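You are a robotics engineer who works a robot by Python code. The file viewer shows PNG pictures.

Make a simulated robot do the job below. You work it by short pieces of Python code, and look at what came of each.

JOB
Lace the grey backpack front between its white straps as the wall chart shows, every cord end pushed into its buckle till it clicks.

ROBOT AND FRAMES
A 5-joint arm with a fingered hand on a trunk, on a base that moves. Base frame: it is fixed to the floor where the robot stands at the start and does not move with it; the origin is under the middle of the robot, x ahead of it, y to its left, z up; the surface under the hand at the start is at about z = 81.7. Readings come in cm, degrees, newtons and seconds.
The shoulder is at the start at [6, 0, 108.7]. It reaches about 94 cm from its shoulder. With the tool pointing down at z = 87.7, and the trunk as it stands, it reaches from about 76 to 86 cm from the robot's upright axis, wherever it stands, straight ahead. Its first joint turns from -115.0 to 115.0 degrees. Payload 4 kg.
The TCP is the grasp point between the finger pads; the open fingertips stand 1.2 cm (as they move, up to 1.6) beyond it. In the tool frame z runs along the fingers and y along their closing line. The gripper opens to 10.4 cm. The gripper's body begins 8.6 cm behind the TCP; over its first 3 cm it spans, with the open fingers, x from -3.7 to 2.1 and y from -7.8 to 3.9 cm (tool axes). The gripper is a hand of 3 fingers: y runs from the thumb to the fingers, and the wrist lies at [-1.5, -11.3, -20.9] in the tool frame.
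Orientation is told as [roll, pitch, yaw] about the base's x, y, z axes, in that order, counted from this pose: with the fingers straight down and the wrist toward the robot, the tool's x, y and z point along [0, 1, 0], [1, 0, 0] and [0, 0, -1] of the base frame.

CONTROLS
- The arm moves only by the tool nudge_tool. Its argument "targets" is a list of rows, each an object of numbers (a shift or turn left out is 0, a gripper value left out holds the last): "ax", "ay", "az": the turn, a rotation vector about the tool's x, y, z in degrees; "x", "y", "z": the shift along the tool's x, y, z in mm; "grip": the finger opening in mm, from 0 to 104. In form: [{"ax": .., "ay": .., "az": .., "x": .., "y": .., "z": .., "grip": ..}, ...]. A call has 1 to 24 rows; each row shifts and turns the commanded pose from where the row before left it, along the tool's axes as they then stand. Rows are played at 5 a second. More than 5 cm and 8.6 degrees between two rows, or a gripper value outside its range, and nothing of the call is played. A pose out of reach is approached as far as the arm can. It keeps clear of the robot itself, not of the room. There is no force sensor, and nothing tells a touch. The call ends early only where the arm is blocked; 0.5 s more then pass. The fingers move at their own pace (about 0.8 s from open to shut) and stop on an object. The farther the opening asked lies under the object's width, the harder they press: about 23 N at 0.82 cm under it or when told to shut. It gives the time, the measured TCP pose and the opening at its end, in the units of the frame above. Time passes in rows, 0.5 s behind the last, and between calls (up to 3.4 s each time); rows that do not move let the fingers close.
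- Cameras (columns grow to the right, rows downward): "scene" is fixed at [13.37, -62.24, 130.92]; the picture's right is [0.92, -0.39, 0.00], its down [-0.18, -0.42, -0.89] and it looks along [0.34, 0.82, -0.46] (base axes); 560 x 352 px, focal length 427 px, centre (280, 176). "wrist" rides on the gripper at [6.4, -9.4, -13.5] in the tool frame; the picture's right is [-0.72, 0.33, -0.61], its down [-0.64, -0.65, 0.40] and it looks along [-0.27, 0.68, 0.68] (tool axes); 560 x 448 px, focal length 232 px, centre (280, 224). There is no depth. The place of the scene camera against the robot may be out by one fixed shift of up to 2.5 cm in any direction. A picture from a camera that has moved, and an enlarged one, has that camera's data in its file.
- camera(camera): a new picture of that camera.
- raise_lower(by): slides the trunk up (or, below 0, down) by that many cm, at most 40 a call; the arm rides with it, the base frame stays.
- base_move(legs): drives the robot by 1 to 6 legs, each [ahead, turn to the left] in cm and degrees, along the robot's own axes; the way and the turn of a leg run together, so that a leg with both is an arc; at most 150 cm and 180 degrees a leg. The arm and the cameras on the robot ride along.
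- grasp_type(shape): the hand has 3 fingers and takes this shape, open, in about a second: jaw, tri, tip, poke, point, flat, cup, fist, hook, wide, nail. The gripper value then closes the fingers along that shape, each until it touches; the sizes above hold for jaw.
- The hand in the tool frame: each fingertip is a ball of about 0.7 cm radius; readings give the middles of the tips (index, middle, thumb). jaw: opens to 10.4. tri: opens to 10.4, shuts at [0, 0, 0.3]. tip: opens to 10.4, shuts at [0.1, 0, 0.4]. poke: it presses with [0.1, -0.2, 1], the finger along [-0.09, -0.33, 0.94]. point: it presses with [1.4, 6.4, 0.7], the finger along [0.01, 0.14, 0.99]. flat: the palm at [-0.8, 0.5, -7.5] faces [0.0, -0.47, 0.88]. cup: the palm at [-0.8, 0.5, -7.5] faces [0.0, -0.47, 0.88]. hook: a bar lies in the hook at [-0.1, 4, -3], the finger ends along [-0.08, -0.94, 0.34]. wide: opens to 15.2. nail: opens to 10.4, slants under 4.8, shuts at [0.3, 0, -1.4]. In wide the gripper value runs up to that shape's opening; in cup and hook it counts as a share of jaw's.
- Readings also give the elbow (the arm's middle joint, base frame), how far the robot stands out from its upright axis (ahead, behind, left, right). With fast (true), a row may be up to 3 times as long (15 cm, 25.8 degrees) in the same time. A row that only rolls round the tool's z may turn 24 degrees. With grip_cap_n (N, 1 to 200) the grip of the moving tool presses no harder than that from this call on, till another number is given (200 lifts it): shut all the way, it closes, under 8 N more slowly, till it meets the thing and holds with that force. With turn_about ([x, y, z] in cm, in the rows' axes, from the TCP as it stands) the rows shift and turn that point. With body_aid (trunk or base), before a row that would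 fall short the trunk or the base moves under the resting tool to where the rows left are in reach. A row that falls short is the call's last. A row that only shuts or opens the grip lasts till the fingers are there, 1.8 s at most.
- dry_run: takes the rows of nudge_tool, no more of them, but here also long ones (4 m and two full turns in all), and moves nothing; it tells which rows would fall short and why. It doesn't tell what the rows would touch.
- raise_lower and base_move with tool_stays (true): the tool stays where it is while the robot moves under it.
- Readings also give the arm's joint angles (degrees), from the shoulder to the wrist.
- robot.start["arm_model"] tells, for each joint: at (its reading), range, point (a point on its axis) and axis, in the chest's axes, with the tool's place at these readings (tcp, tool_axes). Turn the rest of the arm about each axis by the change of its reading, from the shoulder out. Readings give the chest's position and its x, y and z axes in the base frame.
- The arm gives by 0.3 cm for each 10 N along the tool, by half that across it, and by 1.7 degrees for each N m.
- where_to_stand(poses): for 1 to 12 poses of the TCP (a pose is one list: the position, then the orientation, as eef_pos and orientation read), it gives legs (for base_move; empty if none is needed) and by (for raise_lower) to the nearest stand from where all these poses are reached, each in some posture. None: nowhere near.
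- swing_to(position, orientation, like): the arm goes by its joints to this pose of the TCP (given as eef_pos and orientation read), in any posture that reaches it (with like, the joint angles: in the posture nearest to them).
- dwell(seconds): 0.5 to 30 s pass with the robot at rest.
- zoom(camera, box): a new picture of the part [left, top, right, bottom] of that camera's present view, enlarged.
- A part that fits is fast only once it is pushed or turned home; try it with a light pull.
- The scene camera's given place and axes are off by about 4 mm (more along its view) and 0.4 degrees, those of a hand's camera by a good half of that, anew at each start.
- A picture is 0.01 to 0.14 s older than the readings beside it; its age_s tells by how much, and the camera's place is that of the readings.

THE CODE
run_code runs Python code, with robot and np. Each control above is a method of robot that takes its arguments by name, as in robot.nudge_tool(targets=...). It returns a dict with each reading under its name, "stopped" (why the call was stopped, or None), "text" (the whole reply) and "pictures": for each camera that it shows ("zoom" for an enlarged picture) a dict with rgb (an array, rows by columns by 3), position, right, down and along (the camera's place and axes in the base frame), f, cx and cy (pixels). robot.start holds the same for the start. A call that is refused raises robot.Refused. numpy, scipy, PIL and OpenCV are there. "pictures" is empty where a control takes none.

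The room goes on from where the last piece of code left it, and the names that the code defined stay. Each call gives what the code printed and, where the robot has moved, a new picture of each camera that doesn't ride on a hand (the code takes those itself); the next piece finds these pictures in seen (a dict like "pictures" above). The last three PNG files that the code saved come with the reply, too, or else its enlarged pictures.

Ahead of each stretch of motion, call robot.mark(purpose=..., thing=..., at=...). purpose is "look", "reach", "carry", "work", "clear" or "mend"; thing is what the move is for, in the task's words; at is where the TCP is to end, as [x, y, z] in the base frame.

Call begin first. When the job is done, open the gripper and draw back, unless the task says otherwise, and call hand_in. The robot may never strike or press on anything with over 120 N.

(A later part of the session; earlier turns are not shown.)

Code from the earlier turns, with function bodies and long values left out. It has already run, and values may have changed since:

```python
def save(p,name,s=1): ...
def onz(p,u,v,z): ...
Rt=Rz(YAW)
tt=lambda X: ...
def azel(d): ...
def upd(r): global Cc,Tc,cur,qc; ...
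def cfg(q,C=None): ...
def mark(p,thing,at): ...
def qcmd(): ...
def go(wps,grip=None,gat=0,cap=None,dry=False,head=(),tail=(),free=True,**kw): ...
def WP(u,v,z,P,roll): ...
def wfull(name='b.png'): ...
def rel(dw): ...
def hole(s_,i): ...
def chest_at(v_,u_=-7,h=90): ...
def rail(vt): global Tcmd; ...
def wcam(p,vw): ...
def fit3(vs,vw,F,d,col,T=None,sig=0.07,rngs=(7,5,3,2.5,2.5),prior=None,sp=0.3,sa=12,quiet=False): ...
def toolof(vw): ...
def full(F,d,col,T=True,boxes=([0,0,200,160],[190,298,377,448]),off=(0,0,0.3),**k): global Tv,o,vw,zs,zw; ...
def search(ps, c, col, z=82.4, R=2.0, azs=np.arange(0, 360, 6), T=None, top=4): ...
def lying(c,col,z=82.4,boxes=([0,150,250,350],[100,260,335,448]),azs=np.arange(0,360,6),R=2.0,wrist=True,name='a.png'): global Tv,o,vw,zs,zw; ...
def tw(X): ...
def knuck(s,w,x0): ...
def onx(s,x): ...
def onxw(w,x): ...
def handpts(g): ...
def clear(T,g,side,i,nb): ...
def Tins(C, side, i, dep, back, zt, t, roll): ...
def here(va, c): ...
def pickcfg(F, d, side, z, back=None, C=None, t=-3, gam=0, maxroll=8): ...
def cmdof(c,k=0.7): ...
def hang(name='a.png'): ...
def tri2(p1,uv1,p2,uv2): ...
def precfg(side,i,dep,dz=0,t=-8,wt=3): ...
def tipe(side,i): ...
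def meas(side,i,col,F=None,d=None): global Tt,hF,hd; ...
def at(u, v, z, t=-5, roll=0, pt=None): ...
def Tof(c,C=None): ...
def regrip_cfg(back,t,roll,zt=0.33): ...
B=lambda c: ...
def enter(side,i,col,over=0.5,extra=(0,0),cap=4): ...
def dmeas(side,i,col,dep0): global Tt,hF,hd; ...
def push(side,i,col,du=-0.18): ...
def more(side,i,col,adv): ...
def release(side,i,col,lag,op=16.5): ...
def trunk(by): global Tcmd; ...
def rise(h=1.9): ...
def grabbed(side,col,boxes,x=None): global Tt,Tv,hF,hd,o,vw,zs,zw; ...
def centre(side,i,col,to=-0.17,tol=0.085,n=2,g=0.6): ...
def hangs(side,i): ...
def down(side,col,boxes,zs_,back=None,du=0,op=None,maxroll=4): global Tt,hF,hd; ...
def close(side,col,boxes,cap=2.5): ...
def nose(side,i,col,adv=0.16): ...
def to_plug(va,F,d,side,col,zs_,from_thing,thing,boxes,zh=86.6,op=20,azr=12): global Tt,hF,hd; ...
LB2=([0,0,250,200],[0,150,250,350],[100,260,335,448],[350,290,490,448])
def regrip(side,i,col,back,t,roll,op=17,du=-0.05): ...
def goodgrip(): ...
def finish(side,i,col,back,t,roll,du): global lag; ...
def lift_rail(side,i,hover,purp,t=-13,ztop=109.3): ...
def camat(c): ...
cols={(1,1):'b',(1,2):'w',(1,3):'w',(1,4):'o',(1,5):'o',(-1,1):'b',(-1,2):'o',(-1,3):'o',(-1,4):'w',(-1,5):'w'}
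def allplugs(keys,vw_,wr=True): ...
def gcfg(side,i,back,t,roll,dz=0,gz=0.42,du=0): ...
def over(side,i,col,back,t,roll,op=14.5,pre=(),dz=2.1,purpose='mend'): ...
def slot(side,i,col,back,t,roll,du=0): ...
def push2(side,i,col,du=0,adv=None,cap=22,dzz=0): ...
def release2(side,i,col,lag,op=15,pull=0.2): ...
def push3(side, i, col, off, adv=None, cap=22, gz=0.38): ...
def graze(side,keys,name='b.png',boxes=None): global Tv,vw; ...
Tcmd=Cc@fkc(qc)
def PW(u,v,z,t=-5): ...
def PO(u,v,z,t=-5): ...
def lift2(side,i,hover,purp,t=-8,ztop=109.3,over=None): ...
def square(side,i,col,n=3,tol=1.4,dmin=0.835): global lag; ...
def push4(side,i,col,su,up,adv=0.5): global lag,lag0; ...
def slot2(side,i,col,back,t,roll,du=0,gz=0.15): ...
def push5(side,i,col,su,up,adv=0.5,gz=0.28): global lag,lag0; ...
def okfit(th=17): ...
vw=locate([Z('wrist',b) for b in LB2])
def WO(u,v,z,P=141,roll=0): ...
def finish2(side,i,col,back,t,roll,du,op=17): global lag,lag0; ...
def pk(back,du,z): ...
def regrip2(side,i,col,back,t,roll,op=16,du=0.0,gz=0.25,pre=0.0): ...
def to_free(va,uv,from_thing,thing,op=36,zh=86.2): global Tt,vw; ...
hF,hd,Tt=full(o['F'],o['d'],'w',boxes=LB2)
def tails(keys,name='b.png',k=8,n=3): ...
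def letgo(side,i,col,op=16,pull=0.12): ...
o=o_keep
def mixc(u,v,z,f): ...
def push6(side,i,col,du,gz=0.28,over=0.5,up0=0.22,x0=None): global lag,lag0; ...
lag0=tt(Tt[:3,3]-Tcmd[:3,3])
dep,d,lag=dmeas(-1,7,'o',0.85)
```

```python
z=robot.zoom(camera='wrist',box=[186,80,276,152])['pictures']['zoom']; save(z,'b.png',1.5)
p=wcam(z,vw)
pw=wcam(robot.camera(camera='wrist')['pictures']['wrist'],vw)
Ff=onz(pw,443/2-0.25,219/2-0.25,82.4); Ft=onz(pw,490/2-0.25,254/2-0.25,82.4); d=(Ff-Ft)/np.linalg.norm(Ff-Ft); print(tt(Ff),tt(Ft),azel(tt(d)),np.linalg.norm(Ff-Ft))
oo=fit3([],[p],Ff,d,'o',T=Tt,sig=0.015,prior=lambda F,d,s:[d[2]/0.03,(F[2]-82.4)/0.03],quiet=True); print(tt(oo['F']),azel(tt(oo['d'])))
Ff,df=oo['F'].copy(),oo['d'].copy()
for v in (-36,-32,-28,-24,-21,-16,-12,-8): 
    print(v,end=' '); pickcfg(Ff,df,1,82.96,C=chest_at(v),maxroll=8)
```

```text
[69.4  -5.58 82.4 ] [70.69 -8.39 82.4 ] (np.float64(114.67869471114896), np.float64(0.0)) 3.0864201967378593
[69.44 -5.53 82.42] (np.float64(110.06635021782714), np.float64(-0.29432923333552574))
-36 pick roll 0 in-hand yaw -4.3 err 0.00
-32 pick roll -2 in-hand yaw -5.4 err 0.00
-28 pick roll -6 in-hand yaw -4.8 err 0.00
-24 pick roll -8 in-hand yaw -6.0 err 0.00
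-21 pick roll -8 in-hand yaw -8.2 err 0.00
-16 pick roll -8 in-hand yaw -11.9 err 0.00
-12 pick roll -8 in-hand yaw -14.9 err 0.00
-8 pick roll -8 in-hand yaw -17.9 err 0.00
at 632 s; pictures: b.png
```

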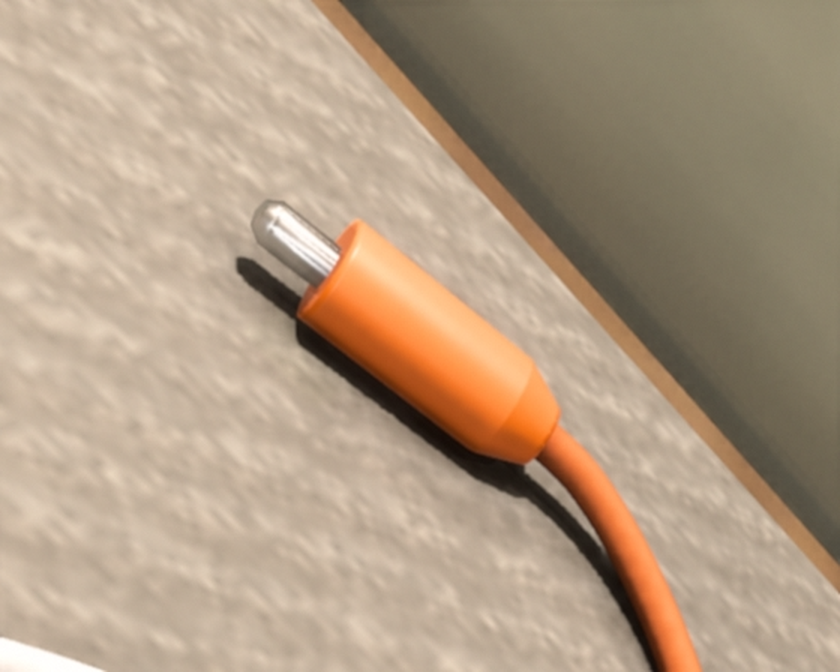

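```python
to_free(-7.0,(69.3,-5.8),'orange cord end in right buckle 7','orange cord end for left buckle 9',op=36)
hF,hd,Tt=lying(Ff-1.3*df,'o',z=82.39,boxes=LB2,azs=np.arange(98,123,4),R=0.8)
```

```text
t 633.4 tcp(t) [ 69.05 -19.64  86.19] rpy [0.2, -3.0, 6.9] gap 3.41 q [94.8 67.3 58.1 14.5  0.3] stop None
  rows 7 meas-cmd(t) [-0.13 -0.02 -0.03] rot [0.01 0.19 0.33] tips [0.58, 2.49, 0.34] [-0.03, -2.58, 0.26]
base [-7.12 -7.61 89.87] asked -7.0 -0.1 meas-cmd [-0.25 -0.13  0.13]
t 634.8 tcp(t) [68.85 -6.7  86.35] rpy [0.2, -3.1, 6.7] gap 3.41 q [94.9 67.2 58.4 14.2  0.2] stop None
located by 5 dv [ 0.05 -0.01  0.02 -0.16 -0.02  0.1 ] sd [0.01 0.01 0.02] rms 0.89
[68.98 -6.58 86.24] [69.01 -6.62 86.27] [[0.58, 2.49, 0.34], [-1.03, 2.48, 0.37], [-0.03, -2.58, 0.26]]
located by 5 dv [ 0.05 -0.01  0.02 -0.15 -0.02  0.1 ] sd [0.01 0.01 0.02] rms 0.87
fit [(64.1, 102), (57.2, 117)]
F [69.43 -5.52 82.41] azel [110.8  -0.2] shift(t) [ 0.01 -0.   -0.  ] | tool F [1.09 0.12 3.85] mid [-0.22  0.76  3.87] d [ 89.9 -43.7  -1.8]
at 635 s; pictures: scene, a.png
```

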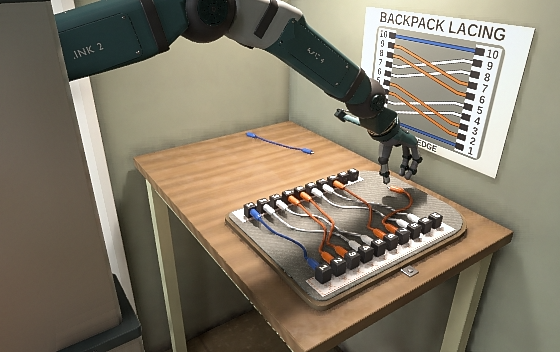

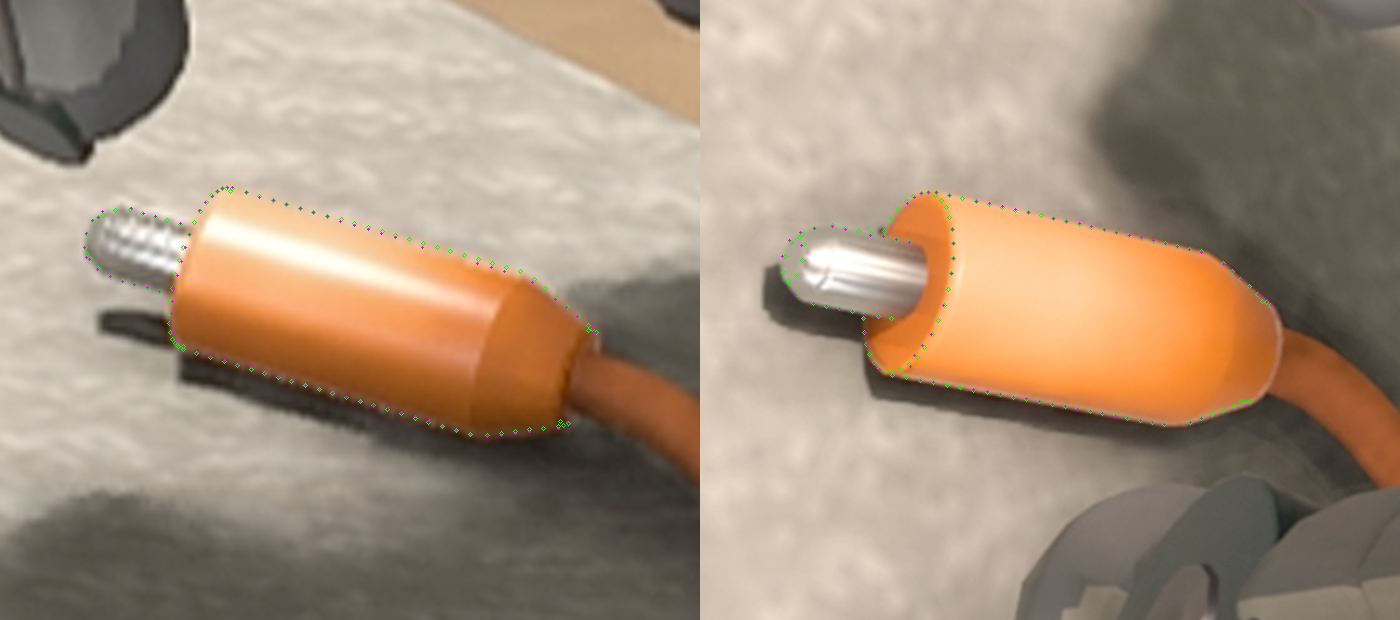

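```python
off=np.array([0,0,0.06])
go([WO(69.45,-6.15,84.6,140),WO(69.45,-6.15,83.0,140)],step=1.6,free=False)
go([WO(67.1,-6.15,83.0,140)],step=0.6,free=False)
hF,hd,Tt=lying(Rt@[68.4,-6.6,82.39],'o',z=82.39,boxes=LB2,azs=np.arange(80,115,4),R=1.2); print(tt(Tt[:3,3]),tt(Tcmd[:3,3]),cur['fingertips'])
```

```text
t 635.8 tcp(t) [69.34 -6.01 83.08] rpy [0.4, -3.1, 6.8] gap 3.41 q [94.5 72.  54.3 13.5  0.5] stop None
  rows 4 meas-cmd(t) [-0.11  0.14  0.14] rot [-0.12  0.31  0.52] tips [0.58, 2.49, 0.34] [-0.03, -2.58, 0.26]
t 637.5 tcp(t) [67.31 -6.03 83.06] rpy [0.3, -3.2, 6.8] gap 3.5 q [94.6 67.7 63.5  8.6  0.5] stop None
  rows 6 meas-cmd(t) [0.21 0.12 0.12] rot [-0.2   0.28  0.36] tips [0.58, 2.49, 0.34] [-0.03, -2.58, 0.26]
located by 7 dv [ 0.08 -0.07  0.   -0.05 -0.11  0.  ] sd [0.01 0.01 0.01] rms 0.85
fit [(55.2, 96), (63.3, 119)]
F [68.48 -5.18 82.39] azel [89.5 -0.2] shift(t) [ 0.01 -0.01  0.  ] | tool F [0.9 1.1 0.8] mid [-0.54  1.21  0.8 ] d [99.7 -8.   0.3]
[67.26 -5.98 83.13] [67.1  -6.15 82.94] [[0.58, 2.49, 0.34], [-1.03, 2.48, 0.37], [-0.03, -2.58, 0.26]]
at 638 s; pictures: scene, a.png
```

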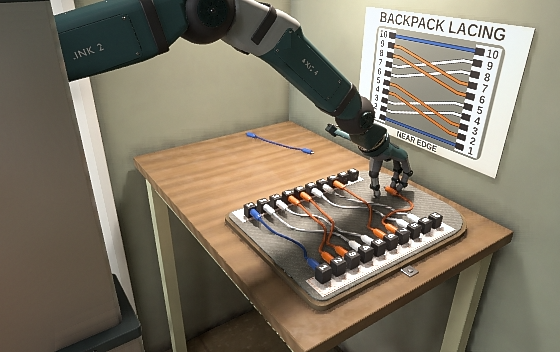

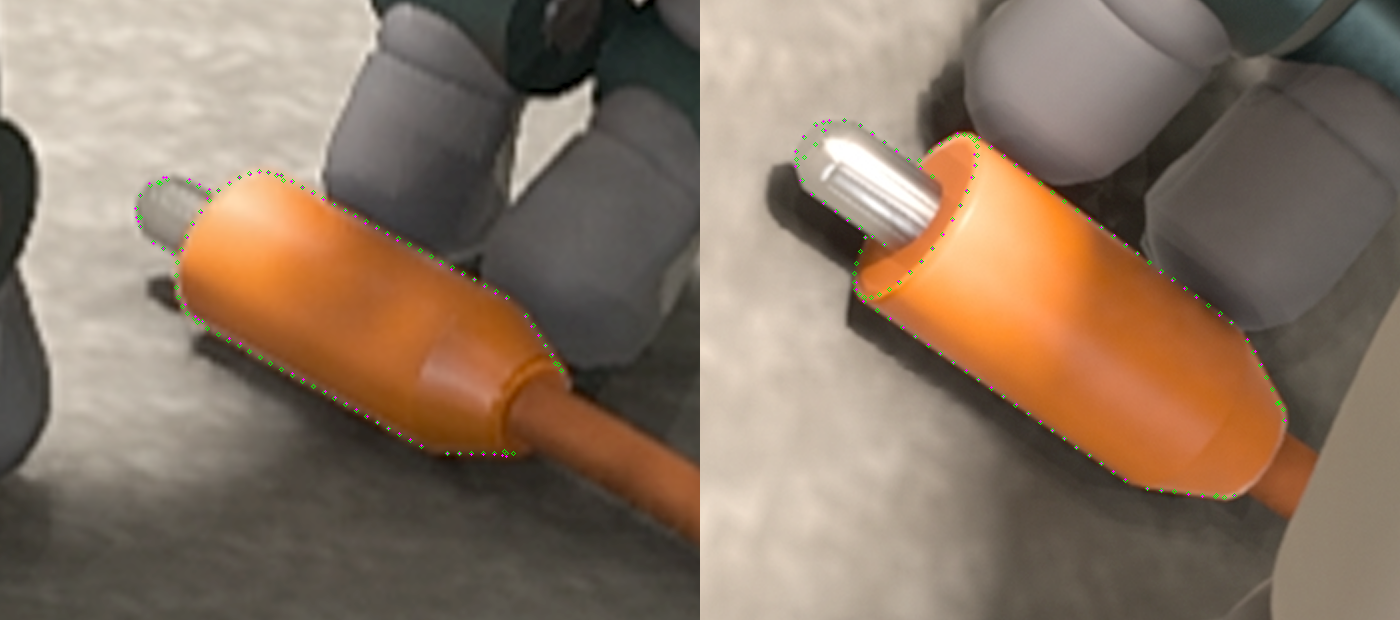

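```python
go([rel(Tt[:3,:3]@np.array([-0.38,1.05,0])+[0,0,-0.06])],step=0.6,ease=False,free=False,grip=21,gat=0,tail=[dict(grip=0)],cap=2.5)
grabbed(1,'o',LB2,1.25); goodgrip()
```

```text
t 641.3 tcp(t) [68.15 -6.48 83.08] rpy [0.0, -3.0, 6.7] gap 1.29 q [94.9 69.4 60.  10.5  0.2] stop None
  rows 3 meas-cmd(t) [0.04 0.14 0.14] rot [-0.   -0.01  0.17] tips [0.57, 0.95, 0.3] [0.14, -1.49, 0.28]
located by 6 dv [ 0.13 -0.1  -0.07 -0.09 -0.04  0.03] sd [0.01 0.01 0.02] rms 1.05
fit [(29.7, 55), (15.6, 86)] q 24 sd [0.02 0.02 0.02 0.48 0.5 ]
fit [(28.5, 48), (45.2, 87)] q 53 sd [0.02 0.02 0.02 0.44 0.53]
fit [(18.6, 53), (11.4, 65)] q 12 sd [0.02 0.02 0.02 0.53 0.54]
F [67.8  -5.19 82.4 ] azel [93.9  0.6] shift(t) [ 0.01 -0.    0.01] | tool F [ 1.21 -0.44  0.62] mid [-0.22 -0.21  0.64] d [ 98.7 -15.8  -1.8]
[68.09 -6.43 83.04] [68.11 -6.62 82.94] [[0.57, 0.95, 0.3], [-1.1, 1.25, 0.3], [0.14, -1.49, 0.28]]
grip ok False
at 641 s; pictures: scene, a.png
```

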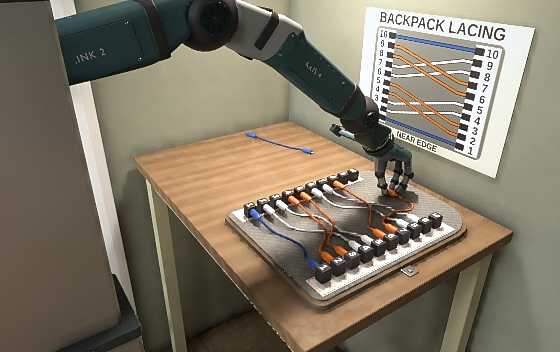

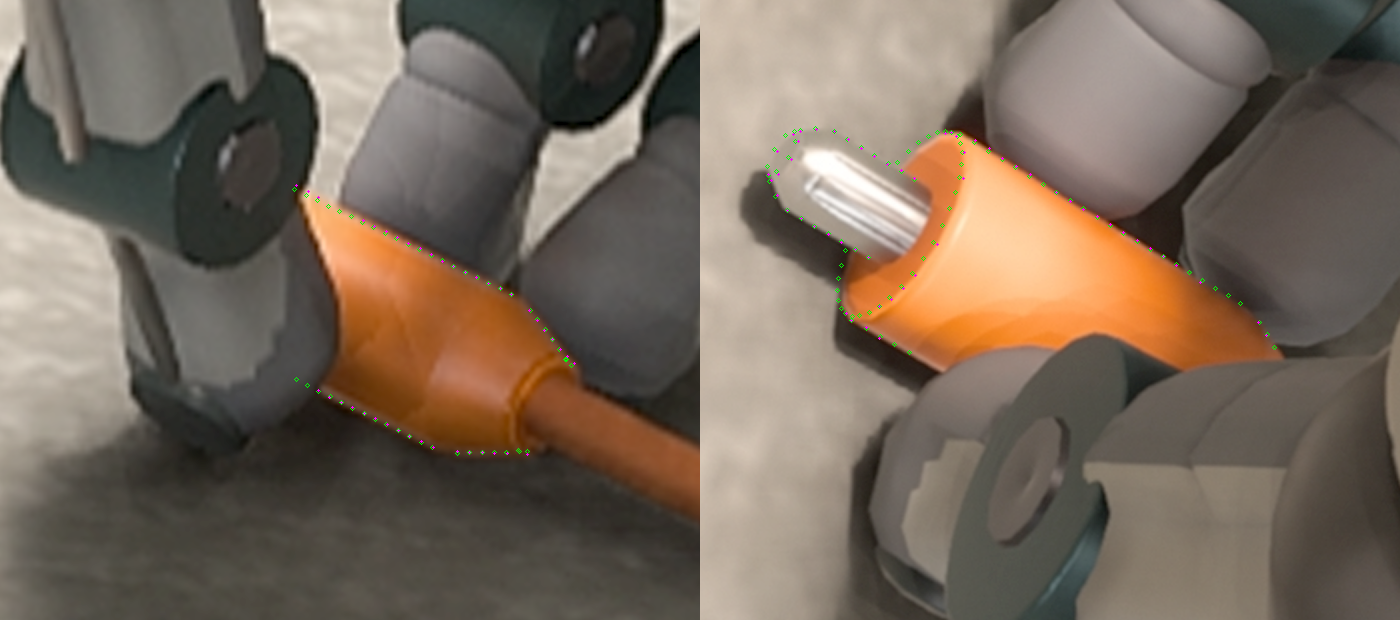

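```python
H,dH=hole(1,9); mark('carry','orange cord end to left buckle 9',H-2.6*dH+[0,0,0.7])
go([WP(67.8,-6.6,84.3,140,0),WP(64.2,-6.6,85.2,140.5,2)],step=1.5,free=False)
rail(-3.3)
meas(1,9,'o'); c6=precfg(1,9,-0.5,0,-2); print(precfg.m,tt(c6[:3]),c6[3:])
```

```text
t 642.7 tcp(t) [64.22 -6.46 85.04] rpy [1.3, -2.7, 4.9] gap 1.06 q [95.2 60.6 74.4  5.4  2. ] stop None
  rows 5 meas-cmd(t) [ 0.02  0.14 -0.16] rot [-0.21  0.03  0.01] tips [0.67, 0.9, 0.4] [0.14, -1.49, 0.28]
base [-7.01 -3.22 89.87] asked -3.3 0.1 meas-cmd [-0.21  0.06 -0.09]
t 643.8 tcp(t) [64.16 -2.24 85.16] rpy [1.2, -2.5, 5.0] gap 1.06 q [95.2 60.5 74.6  5.4  2. ] stop None
located by 10 dv [ 0.1  -0.07 -0.05  0.06 -0.04 -0.  ] sd [0.   0.01 0.02] rms 0.92
fit [(24.9, 55), (48.9, 85)] q 53 sd [0.02 0.01 0.02 0.26 0.32]
F [64.01 -0.97 84.4 ] azel [87.   0.4] shift(t) [ 0.01 -0.    0.  ] | tool F [ 1.16 -0.34  0.71] mid [-0.28 -0.24  0.69] d [99.8 -6.8  1.2]
pin tip: du 1.70 dz 1.08 depth -2.29  angle 3.0
  true-cmd [-0.11  0.1  -0.12] [[0.67, 0.9, 0.4], [-1.06, 1.08, 0.42], [0.14, -1.49, 0.28]]
0.41198353481016853 [62.57 -0.37 84.04] [140.99   0.86]
at 644 s; pictures: scene, a.png
```

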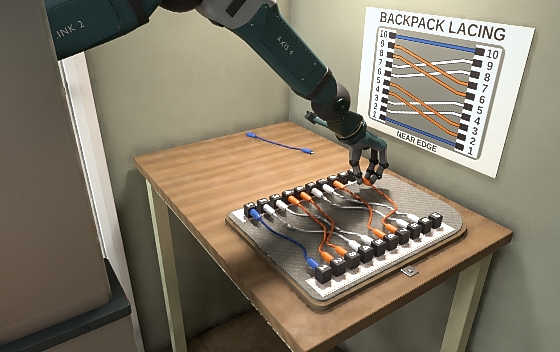

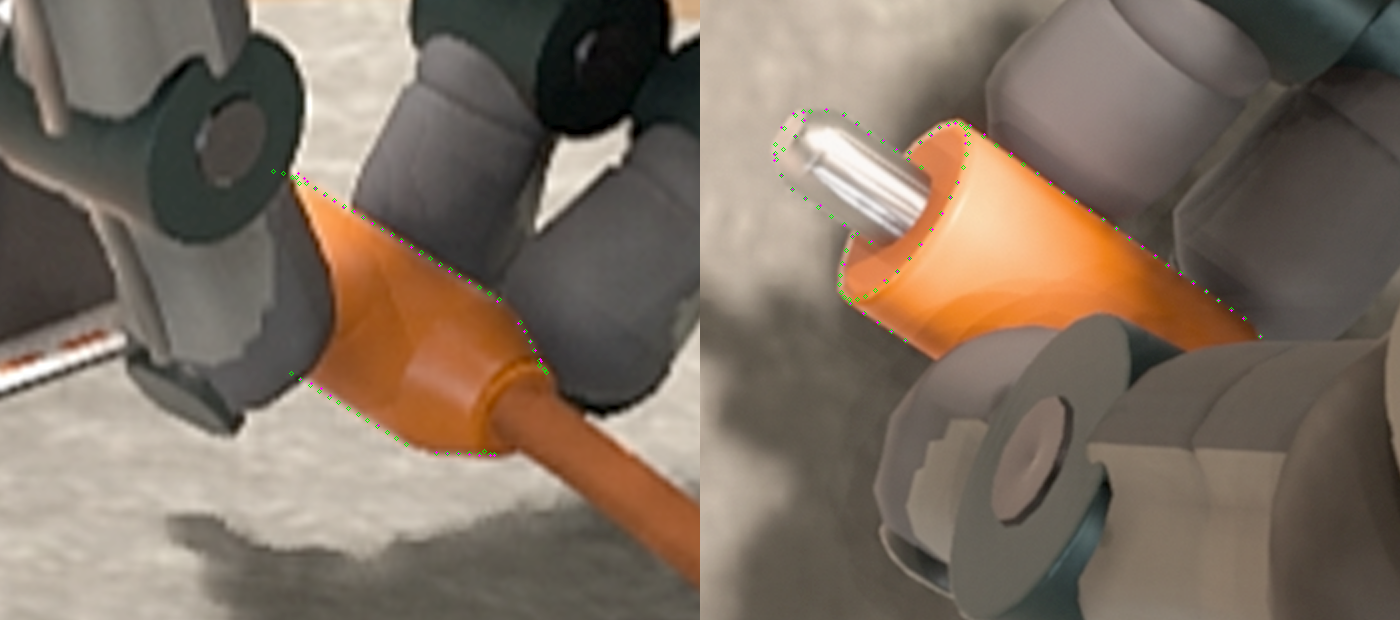

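```python
c6[:3]-=Rt@[0.05,0.1,0.03]; cm=(cfg(qcmd())*0.3+c6*0.7); cm[:3]+=Rt@[-0.25,-0.1,0.1]
go([cm,c6],step=1.0,free=False); meas(1,9,'o')
mark('work','orange cord end into left buckle 9',H-1.5*dH+[0,0,0.5])
if centre(1,9,'o',tol=0.08,g=0.8): enter(1,9,'o',over=0.36,cap=3.5)
```

```text
t 645.3 tcp(t) [62.37 -0.36 83.8 ] rpy [0.5, -2.0, 7.5] gap 0.85 q [93.7 59.5 79.1  2.3  0.9] stop None
  rows 5 meas-cmd(t) [-0.15  0.11 -0.21] rot [-0.    0.   -0.27] tips [0.67, 0.9, 0.4] [0.01, -1.44, 0.24]
located by 11 dv [ 0.03 -0.02  0.02 -0.    0.03  0.05] sd [0.   0.01 0.01] rms 0.84
fit [(25.3, 52), (40.5, 84)] q 45 sd [0.02 0.01 0.02 0.27 0.35]
F [62.15  0.79 83.11] azel [90.9 -0.4] shift(t) [ 0.01 -0.    0.  ] | tool F [ 1.13 -0.37  0.76] mid [-0.32 -0.23  0.74] d [99.6 -9.4  1.3]
pin tip: du -0.21 dz -0.22 depth -0.53  angle 0.9
  true-cmd [-0.12  0.11 -0.13] [[0.67, 0.9, 0.4], [-1.06, 1.08, 0.42], [0.01, -1.44, 0.24]]
t 646.0 tcp(t) [62.66 -0.14 84.13] rpy [0.7, -2.2, 7.5] gap 0.84 q [93.4 59.4 78.7  2.8  1. ] stop None
  rows 2 meas-cmd(t) [-0.04 -0.01 -0.04] rot [-0.2   0.13  0.07] tips [0.67, 0.9, 0.4] [0.01, -1.44, 0.24]
located by 11 dv [ 0.07 -0.08  0.    0.02  0.01  0.  ] sd [0.   0.01 0.01] rms 0.86
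fit [(23.8, 52), (41.1, 72)] q 46 sd [0.02 0.01 0.02 0.27 0.34]
F [62.37  1.08 83.38] azel [90.3 -1. ] shift(t) [ 0. -0. -0.] | tool F [ 1.11 -0.36  0.77] mid [-0.33 -0.23  0.73] d [99.6 -8.3  2.6]
pin tip: du 0.01 dz 0.04 depth -0.24  angle 1.1
  true-cmd [-0.09  0.07 -0.02] [[0.67, 0.9, 0.4], [-1.06, 1.08, 0.42], [0.01, -1.44, 0.24]]
t 646.8 tcp(t) [62.52  0.29 83.95] rpy [0.7, -2.1, 7.8] gap 0.58 q [93.  59.3 78.9  2.7  1. ] stop None
  rows 3 meas-cmd(t) [-0.15 -0.18 -0.19] rot [-0.11  0.12  0.26] tips [0.61, 0.71, 0.4] [-0.08, -1.4, 0.26]
located by 11 dv [ 0.07 -0.05  0.   -0.01  0.07 -0.04] sd [0.01 0.01 0.01] rms 0.86
fit [(20.2, 55), (31.9, 50)] q 36 sd [0.02 0.01 0.02 0.32 0.37]
F [62.37  1.37 83.25] azel [88.3  0.9] shift(t) [ 0.01 -0.    0.01] | tool F [ 0.94 -0.29  0.89] mid [-0.51 -0.23  0.9 ] d [99.9 -3.8 -0.5]
pin tip: du 0.04 dz -0.07 depth 0.05  angle 1.9
  true-cmd [-0.11 -0.06 -0.01] [[0.61, 0.71, 0.4], [-1.1, 0.84, 0.38], [-0.08, -1.4, 0.26]]
at 647 s; pictures: scene, a.png
```

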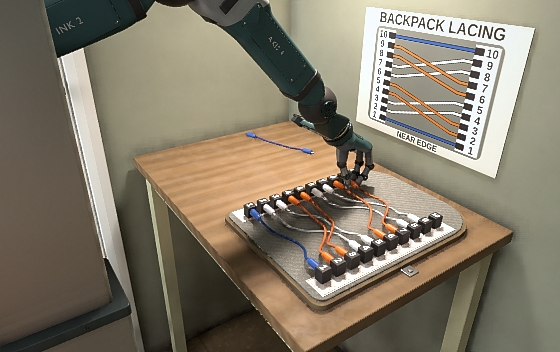

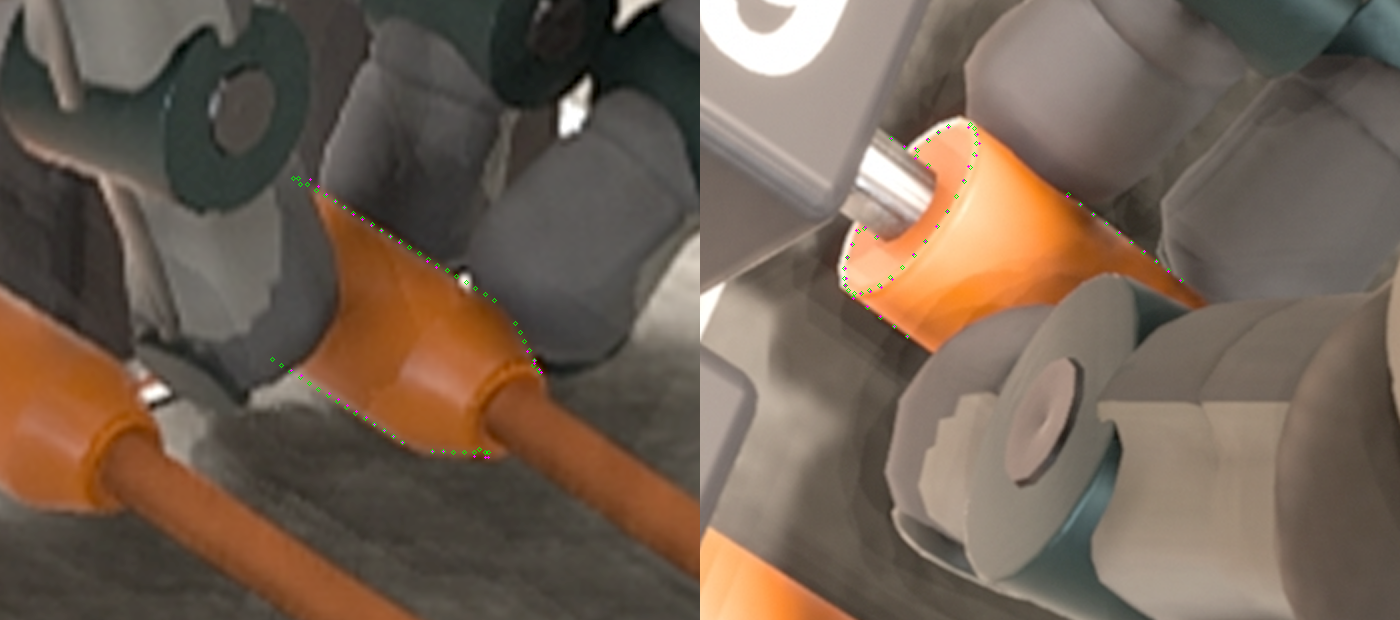

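```python
go([rel(Rt@[-0.03,0.04,0.13])],step=0.2,ease=False,free=False,cap=3.0); meas(1,9,'o',o['F']+0.05*o['d'],o['d'])
```

```text
t 647.5 tcp(t) [62.64  0.46 84.32] rpy [0.8, -2.1, 7.9] gap 0.56 q [92.9 59.2 79.   2.8  1. ] stop None
  rows 1 meas-cmd(t) [-0.   -0.04  0.05] rot [-0.11  0.21  0.2 ] tips [0.61, 0.71, 0.4] [-0.08, -1.4, 0.26]
located by 11 dv [ 0.07 -0.08 -0.09  0.04  0.02  0.01] sd [0.01 0.01 0.01] rms 0.89
fit [(21.1, 56), (26.7, 47)] q 32 sd [0.02 0.01 0.02 0.34 0.37]
F [62.37  1.38 83.27] azel [88.4 -0.7] shift(t) [ 0. -0.  0.] | tool F [ 0.82 -0.29  1.01] mid [-0.63 -0.23  0.98] d [99.9 -4.1  2.2]
pin tip: du 0.04 dz -0.07 depth 0.06  angle 1.7
  true-cmd [-0.07  0.03  0.  ] [[0.61, 0.71, 0.4], [-1.1, 0.84, 0.38], [-0.08, -1.4, 0.26]]
at 647 s; pictures: scene, a.png
```

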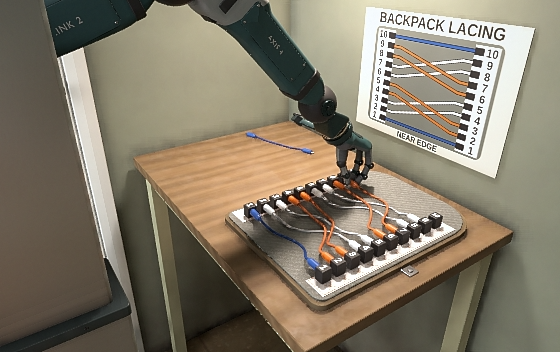

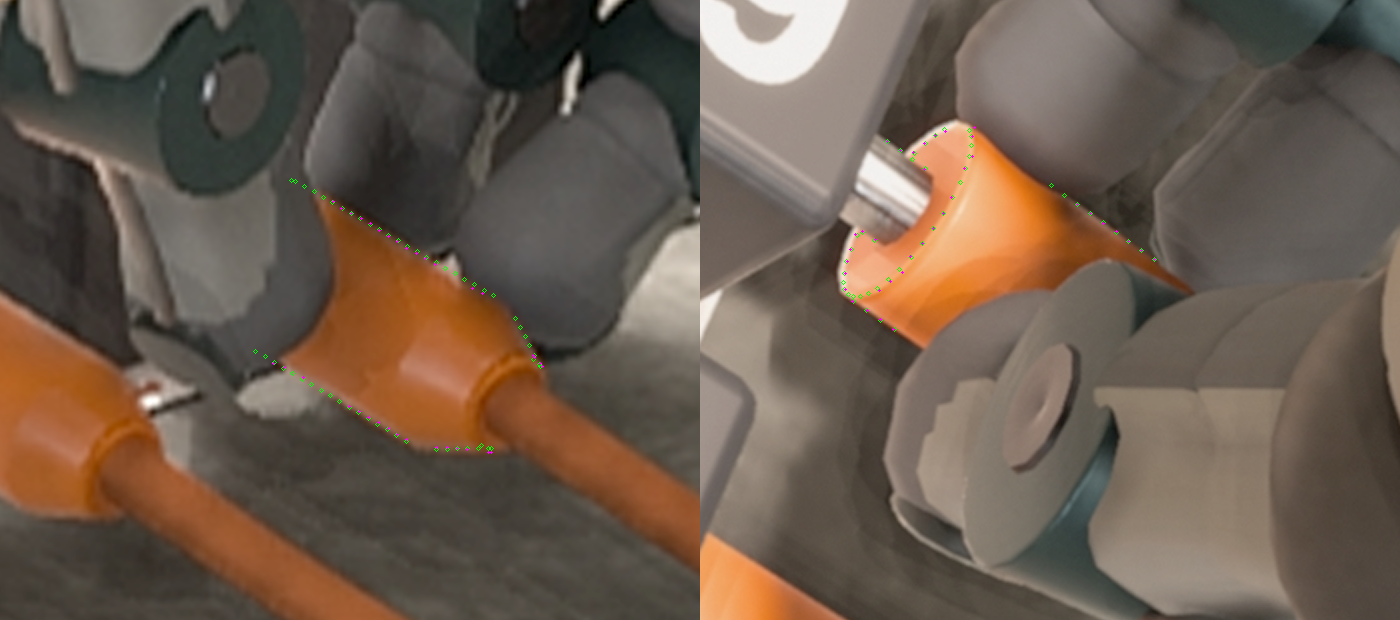

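```python
mark('mend','orange cord end for left buckle 9',Rt@[64.6,-1.4,83.0])
c0=cfg(qcmd())
def at_(u,v,z): c=c0.copy(); c[:3]=Rt@[u,v,z]; return c
go([at_(62.8,-0.5,84.15),at_(63.9,-1.2,83.8),at_(64.7,-1.4,83.4)],step=0.7,free=False)
meas(1,9,'o')
```

```text
t 649.0 tcp(t) [64.31 -1.19 83.74] rpy [0.6, -1.9, 6.8] gap 0.3 q [94.2 62.8 72.2  6.1  1. ] stop None
  rows 6 meas-cmd(t) [-0.39  0.21  0.34] rot [ 0.1   0.03 -0.12] tips [0.56, 0.42, 0.22] [0.09, -1.12, 0.29]
located by 10 dv [-0.04 -0.09 -0.09 -0.06 -0.04  0.02] sd [0.   0.01 0.01] rms 0.90
fit [(8.1, 60), (9.5, 33)] q 4 sd [0.04 0.02 0.04 0.79 0.7 ]
F [64.12 -0.77 82.57] azel [92.8 -2.5] shift(t) [ 0. -0.  0.] | tool F [ 0.34 -0.38  1.24] mid [-1.1  -0.18  1.17] d [ 98.9 -13.8   5. ]
pin tip: du 1.72 dz -0.80 depth -2.09  angle 3.7
  true-cmd [-0.28  0.26  0.42] [[0.56, 0.42, 0.22], [-1.05, 0.67, 0.43], [0.09, -1.12, 0.29]]
at 649 s; pictures: scene, a.png
```

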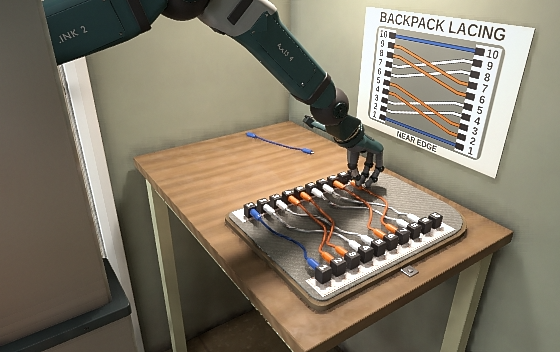

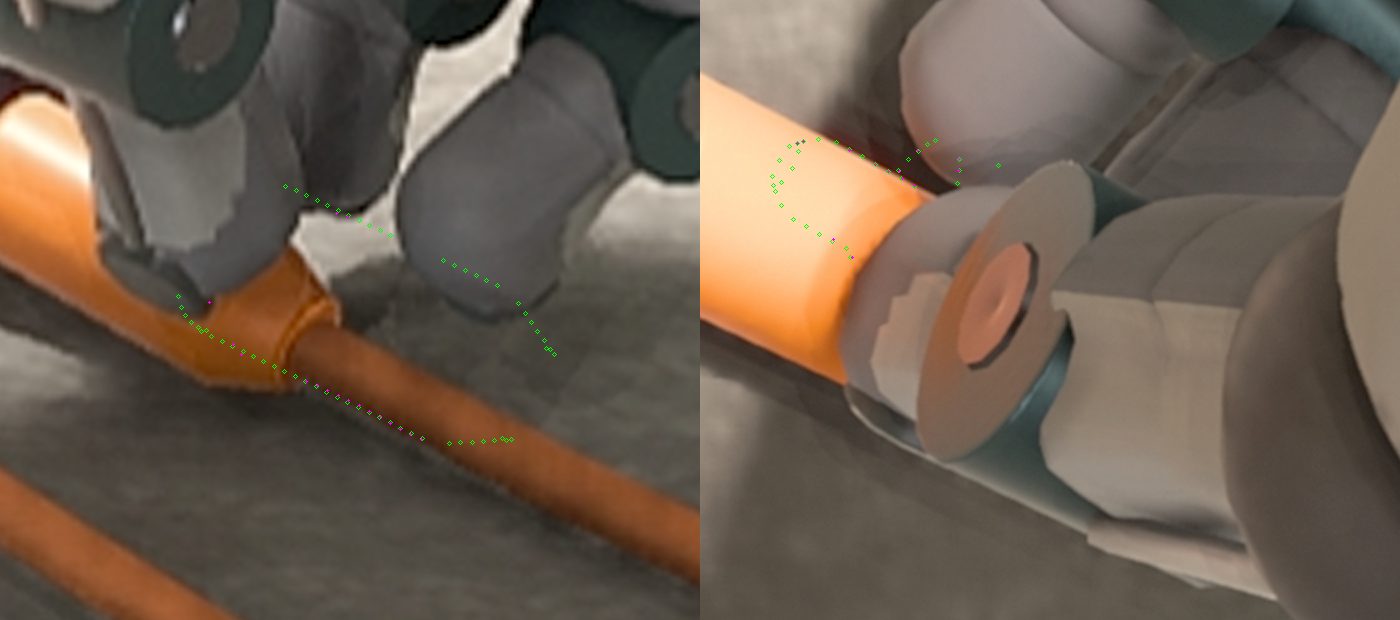

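```python
hF,hd,Tt=lying(Rt@[63.6,0.3,82.39],'o',z=82.39,boxes=LB2,azs=np.arange(78,112,4),R=1.2); print(tt(Tt[:3,3]),tt(Tcmd[:3,3]),cur['fingertips']); p=wfull()
```

```text
located by 9 dv [-0.04 -0.09 -0.1  -0.06 -0.02  0.01] sd [0.01 0.01 0.01] rms 0.88
fit [(27.2, 78), (43.2, 79)]
F [63.43  1.13 82.64] azel [99.3  5.2] shift(t) [-0.01  0.02 -0.01] | tool F [ 2.15 -1.22  1.15] mid [ 0.75 -0.86  1.28] d [ 96.6 -24.3  -8.8]
[64.41 -1.13 83.81] [64.7 -1.4 83.4] [[0.56, 0.42, 0.22], [-1.05, 0.67, 0.43], [0.09, -1.12, 0.29]]
at 649 s; pictures: a.png, b.png
```

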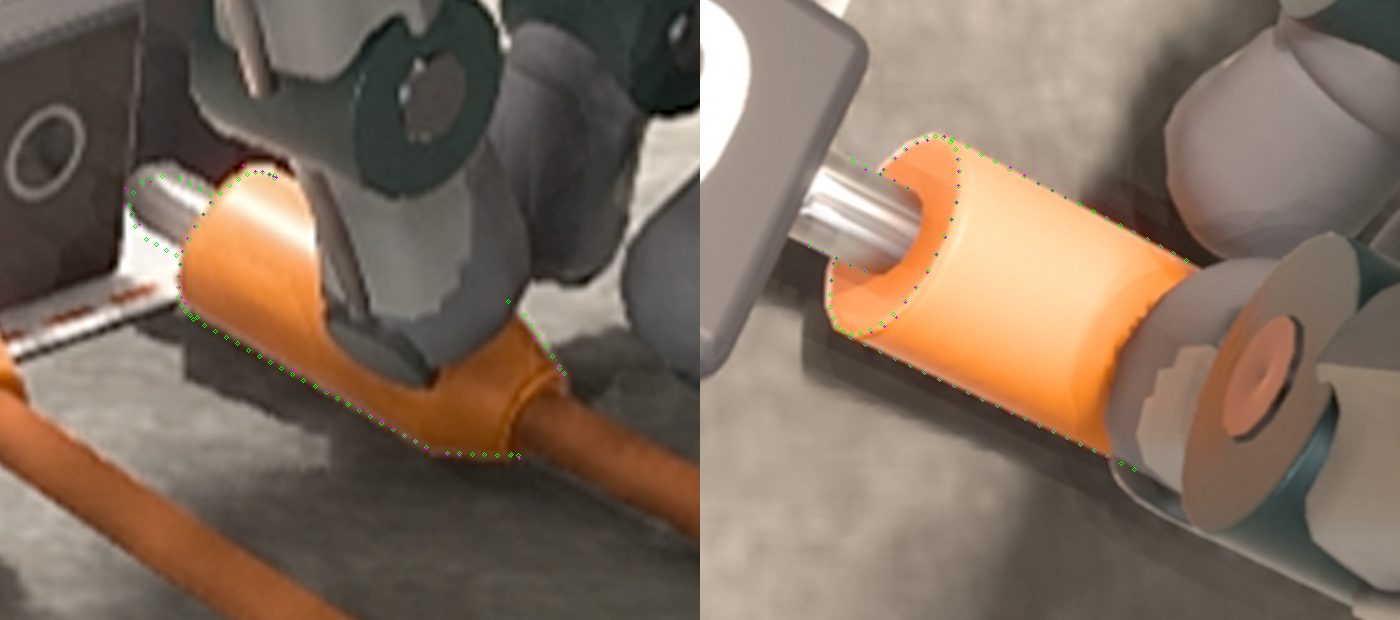

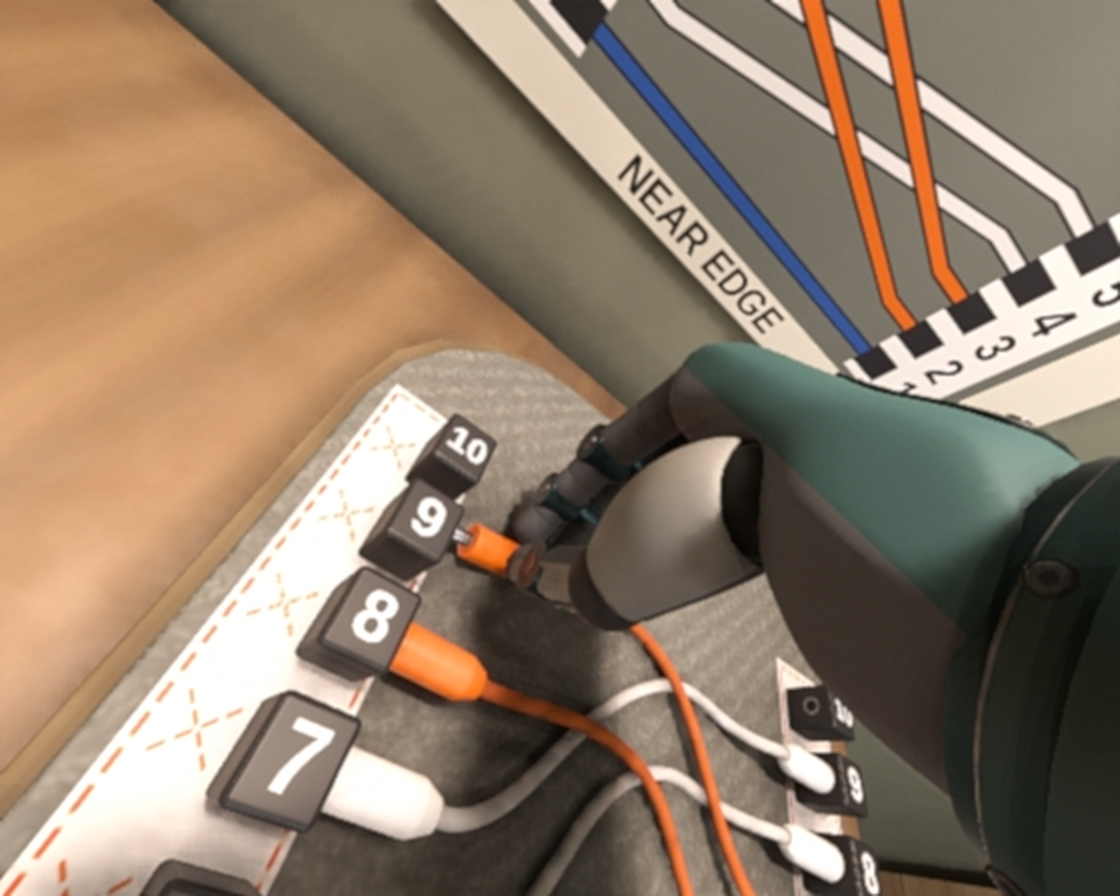

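```python
c0=cfg(qcmd()); c1=at_(64.5,-1.2,84.35); c2=at_(63.8,-0.35,84.6); c2[4]=-2
go([c1,c2],step=0.9,free=False,grip=21,gat=1)
hF,hd,Tt=lying(Rt@[63.6,0.0,82.39],'o',z=82.39,boxes=LB2,azs=np.arange(82,116,4),R=1.2); print(tt(Tt[:3,3]),tt(Tcmd[:3,3]),cur['fingertips'])
```

```text
t 650.1 tcp(t) [63.67 -0.27 84.54] rpy [-1.2, -2.2, 9.8] gap 1.96 q [93.4 60.4 75.7  4.6 -1.9] stop None
  rows 4 meas-cmd(t) [-0.13  0.08 -0.06] rot [-0.22  0.06  0.12] tips [0.58, 1.71, 0.34] [0.01, -1.85, 0.33]
located by 9 dv [-0.05  0.07 -0.12 -0.09  0.02  0.02] sd [0.01 0.01 0.02] rms 0.88
fit [(29.8, 64), (44.3, 78)]
F [63.6   1.23 82.35] azel [98.6 -1.2] shift(t) [ 0. -0.  0.] | tool F [ 1.5  -0.19  2.14] mid [0.08 0.07 2.15] d [ 98.3 -18.5  -0.6]
[63.66 -0.23 84.53] [63.8  -0.35 84.6 ] [[0.58, 1.71, 0.34], [-1.07, 1.85, 0.41], [0.01, -1.85, 0.33]]
at 650 s; pictures: scene, a.png
```

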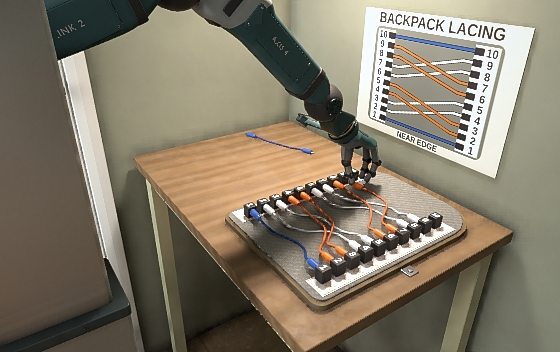

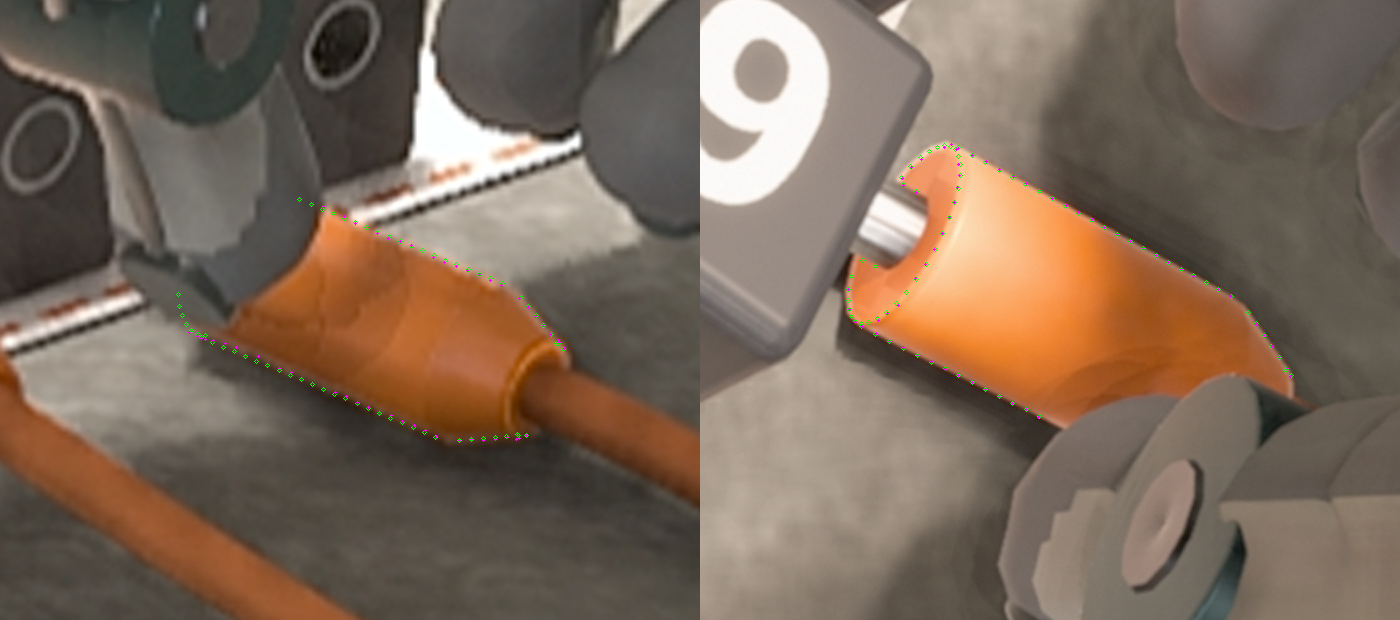

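```python
cp=pickcfg(o['F'],o['d'],1,82.93,back=1.35,maxroll=3); c=cp.copy(); c[:3]-=Rt@[-0.05,0.1,0]; c[2]=82.88; cm=c.copy(); cm[2]+=0.8
go([cm,c],step=0.9,free=False)
hF,hd,Tt=full(o['F'],o['d'],'o',boxes=LB2); print(tt(Tt[:3,3]),tt(Tcmd[:3,3]),cur['fingertips'])
```

```text
pick roll -3 in-hand yaw -9.5 err 0.00
t 651.0 tcp(t) [63.62 -0.09 83.02] rpy [-1.7, -2.9, 10.8] gap 2.02 q [93.2 62.2 75.3  2.7 -2.8] stop None
  rows 4 meas-cmd(t) [-0.19  0.09  0.14] rot [0.04 0.23 0.11] tips [0.58, 1.71, 0.34] [-0.05, -1.83, 0.25]
located by 8 dv [ 0.08 -0.06  0.05  0.01  0.06 -0.07] sd [0.01 0.01 0.02] rms 0.81
fit [(28.2, 56), (38.9, 67)] q 49 sd [0.02 0.01 0.01 0.36 0.32]
F [63.61  1.23 82.35] azel [98.8 -1.2] shift(t) [ 0. -0.  0.] | tool F [ 1.33 -0.11  0.72] mid [-0.1   0.14  0.75] d [ 98.5 -17.3  -1.9]
[63.65 -0.08 83.12] [63.81 -0.18 82.88] [[0.58, 1.71, 0.34], [-1.07, 1.85, 0.41], [-0.05, -1.83, 0.25]]
at 651 s; pictures: scene, a.png
```

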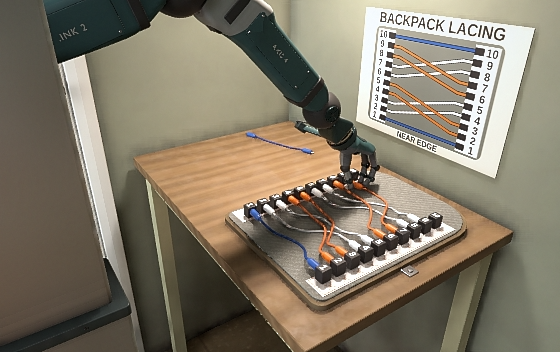

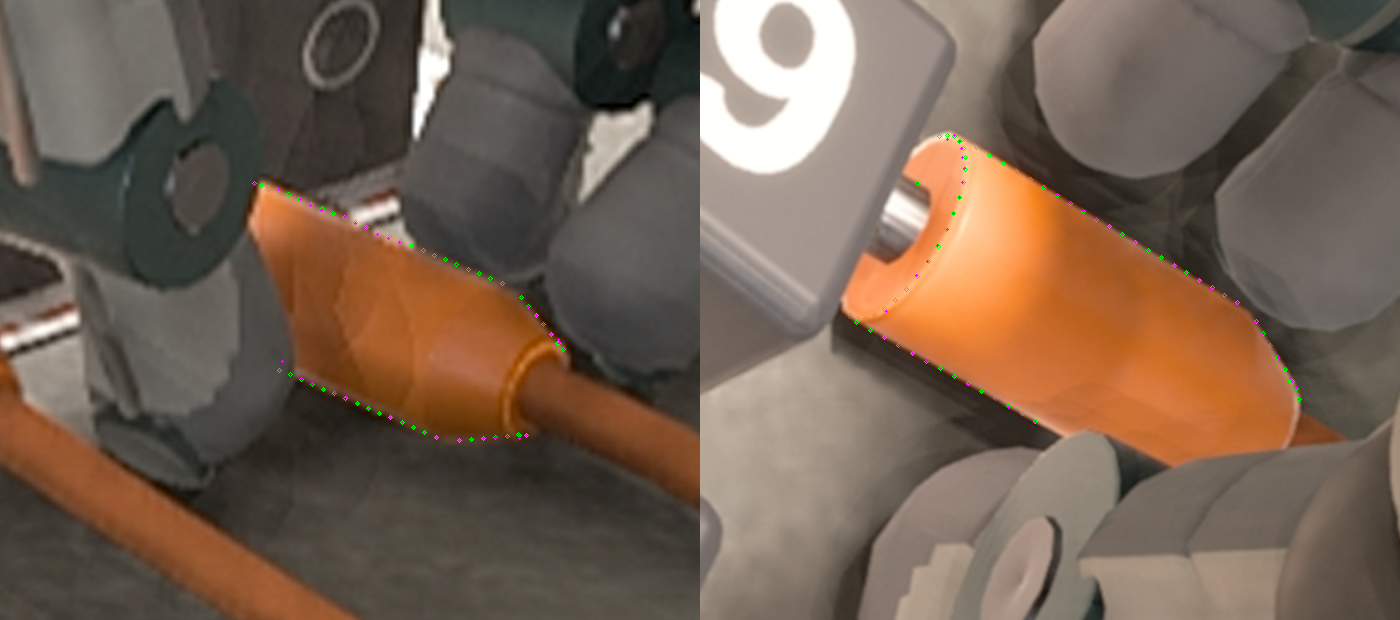

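```python
go([rel(Rt@[-0.3,0,-0.1])],step=0.6,ease=False,free=False,tail=[dict(grip=0)],cap=2.5)
grabbed(1,'o',LB2,1.3); goodgrip()
```

```text
t 652.3 tcp(t) [63.42 -0.09 83.05] rpy [-1.8, -2.8, 10.9] gap 0.92 q [93.2 61.8 76.1  2.3 -2.8] stop None
  rows 2 meas-cmd(t) [-0.1   0.09  0.27] rot [0.14 0.12 0.01] tips [0.68, 1.06, 0.37] [-0.03, -1.33, 0.28]
located by 9 dv [-0.03 -0.04  0.03 -0.04  0.09 -0.  ] sd [0.01 0.01 0.01] rms 0.76
fit [(24.3, 47), (26.8, 58)] q 35 sd [0.02 0.02 0.02 0.45 0.56]
fit [(24.1, 47), (26.1, 58)] q 34 sd [0.02 0.02 0.02 0.46 0.58]
fit [(23.9, 47), (20.0, 57)] q 28 sd [0.02 0.02 0.02 0.5  0.48]
F [63.27  1.22 82.38] azel [93.9 -1. ] shift(t) [-0.01  0.   -0.01] | tool F [ 1.27 -0.16  0.65] mid [-0.17 -0.03  0.67] d [99.6 -8.7 -1.8]
[63.37 -0.04 83.08] [63.51 -0.18 82.78] [[0.68, 1.06, 0.37], [-1.11, 1.28, 0.41], [-0.03, -1.33, 0.28]]
grip ok True
at 652 s; pictures: scene, a.png
```

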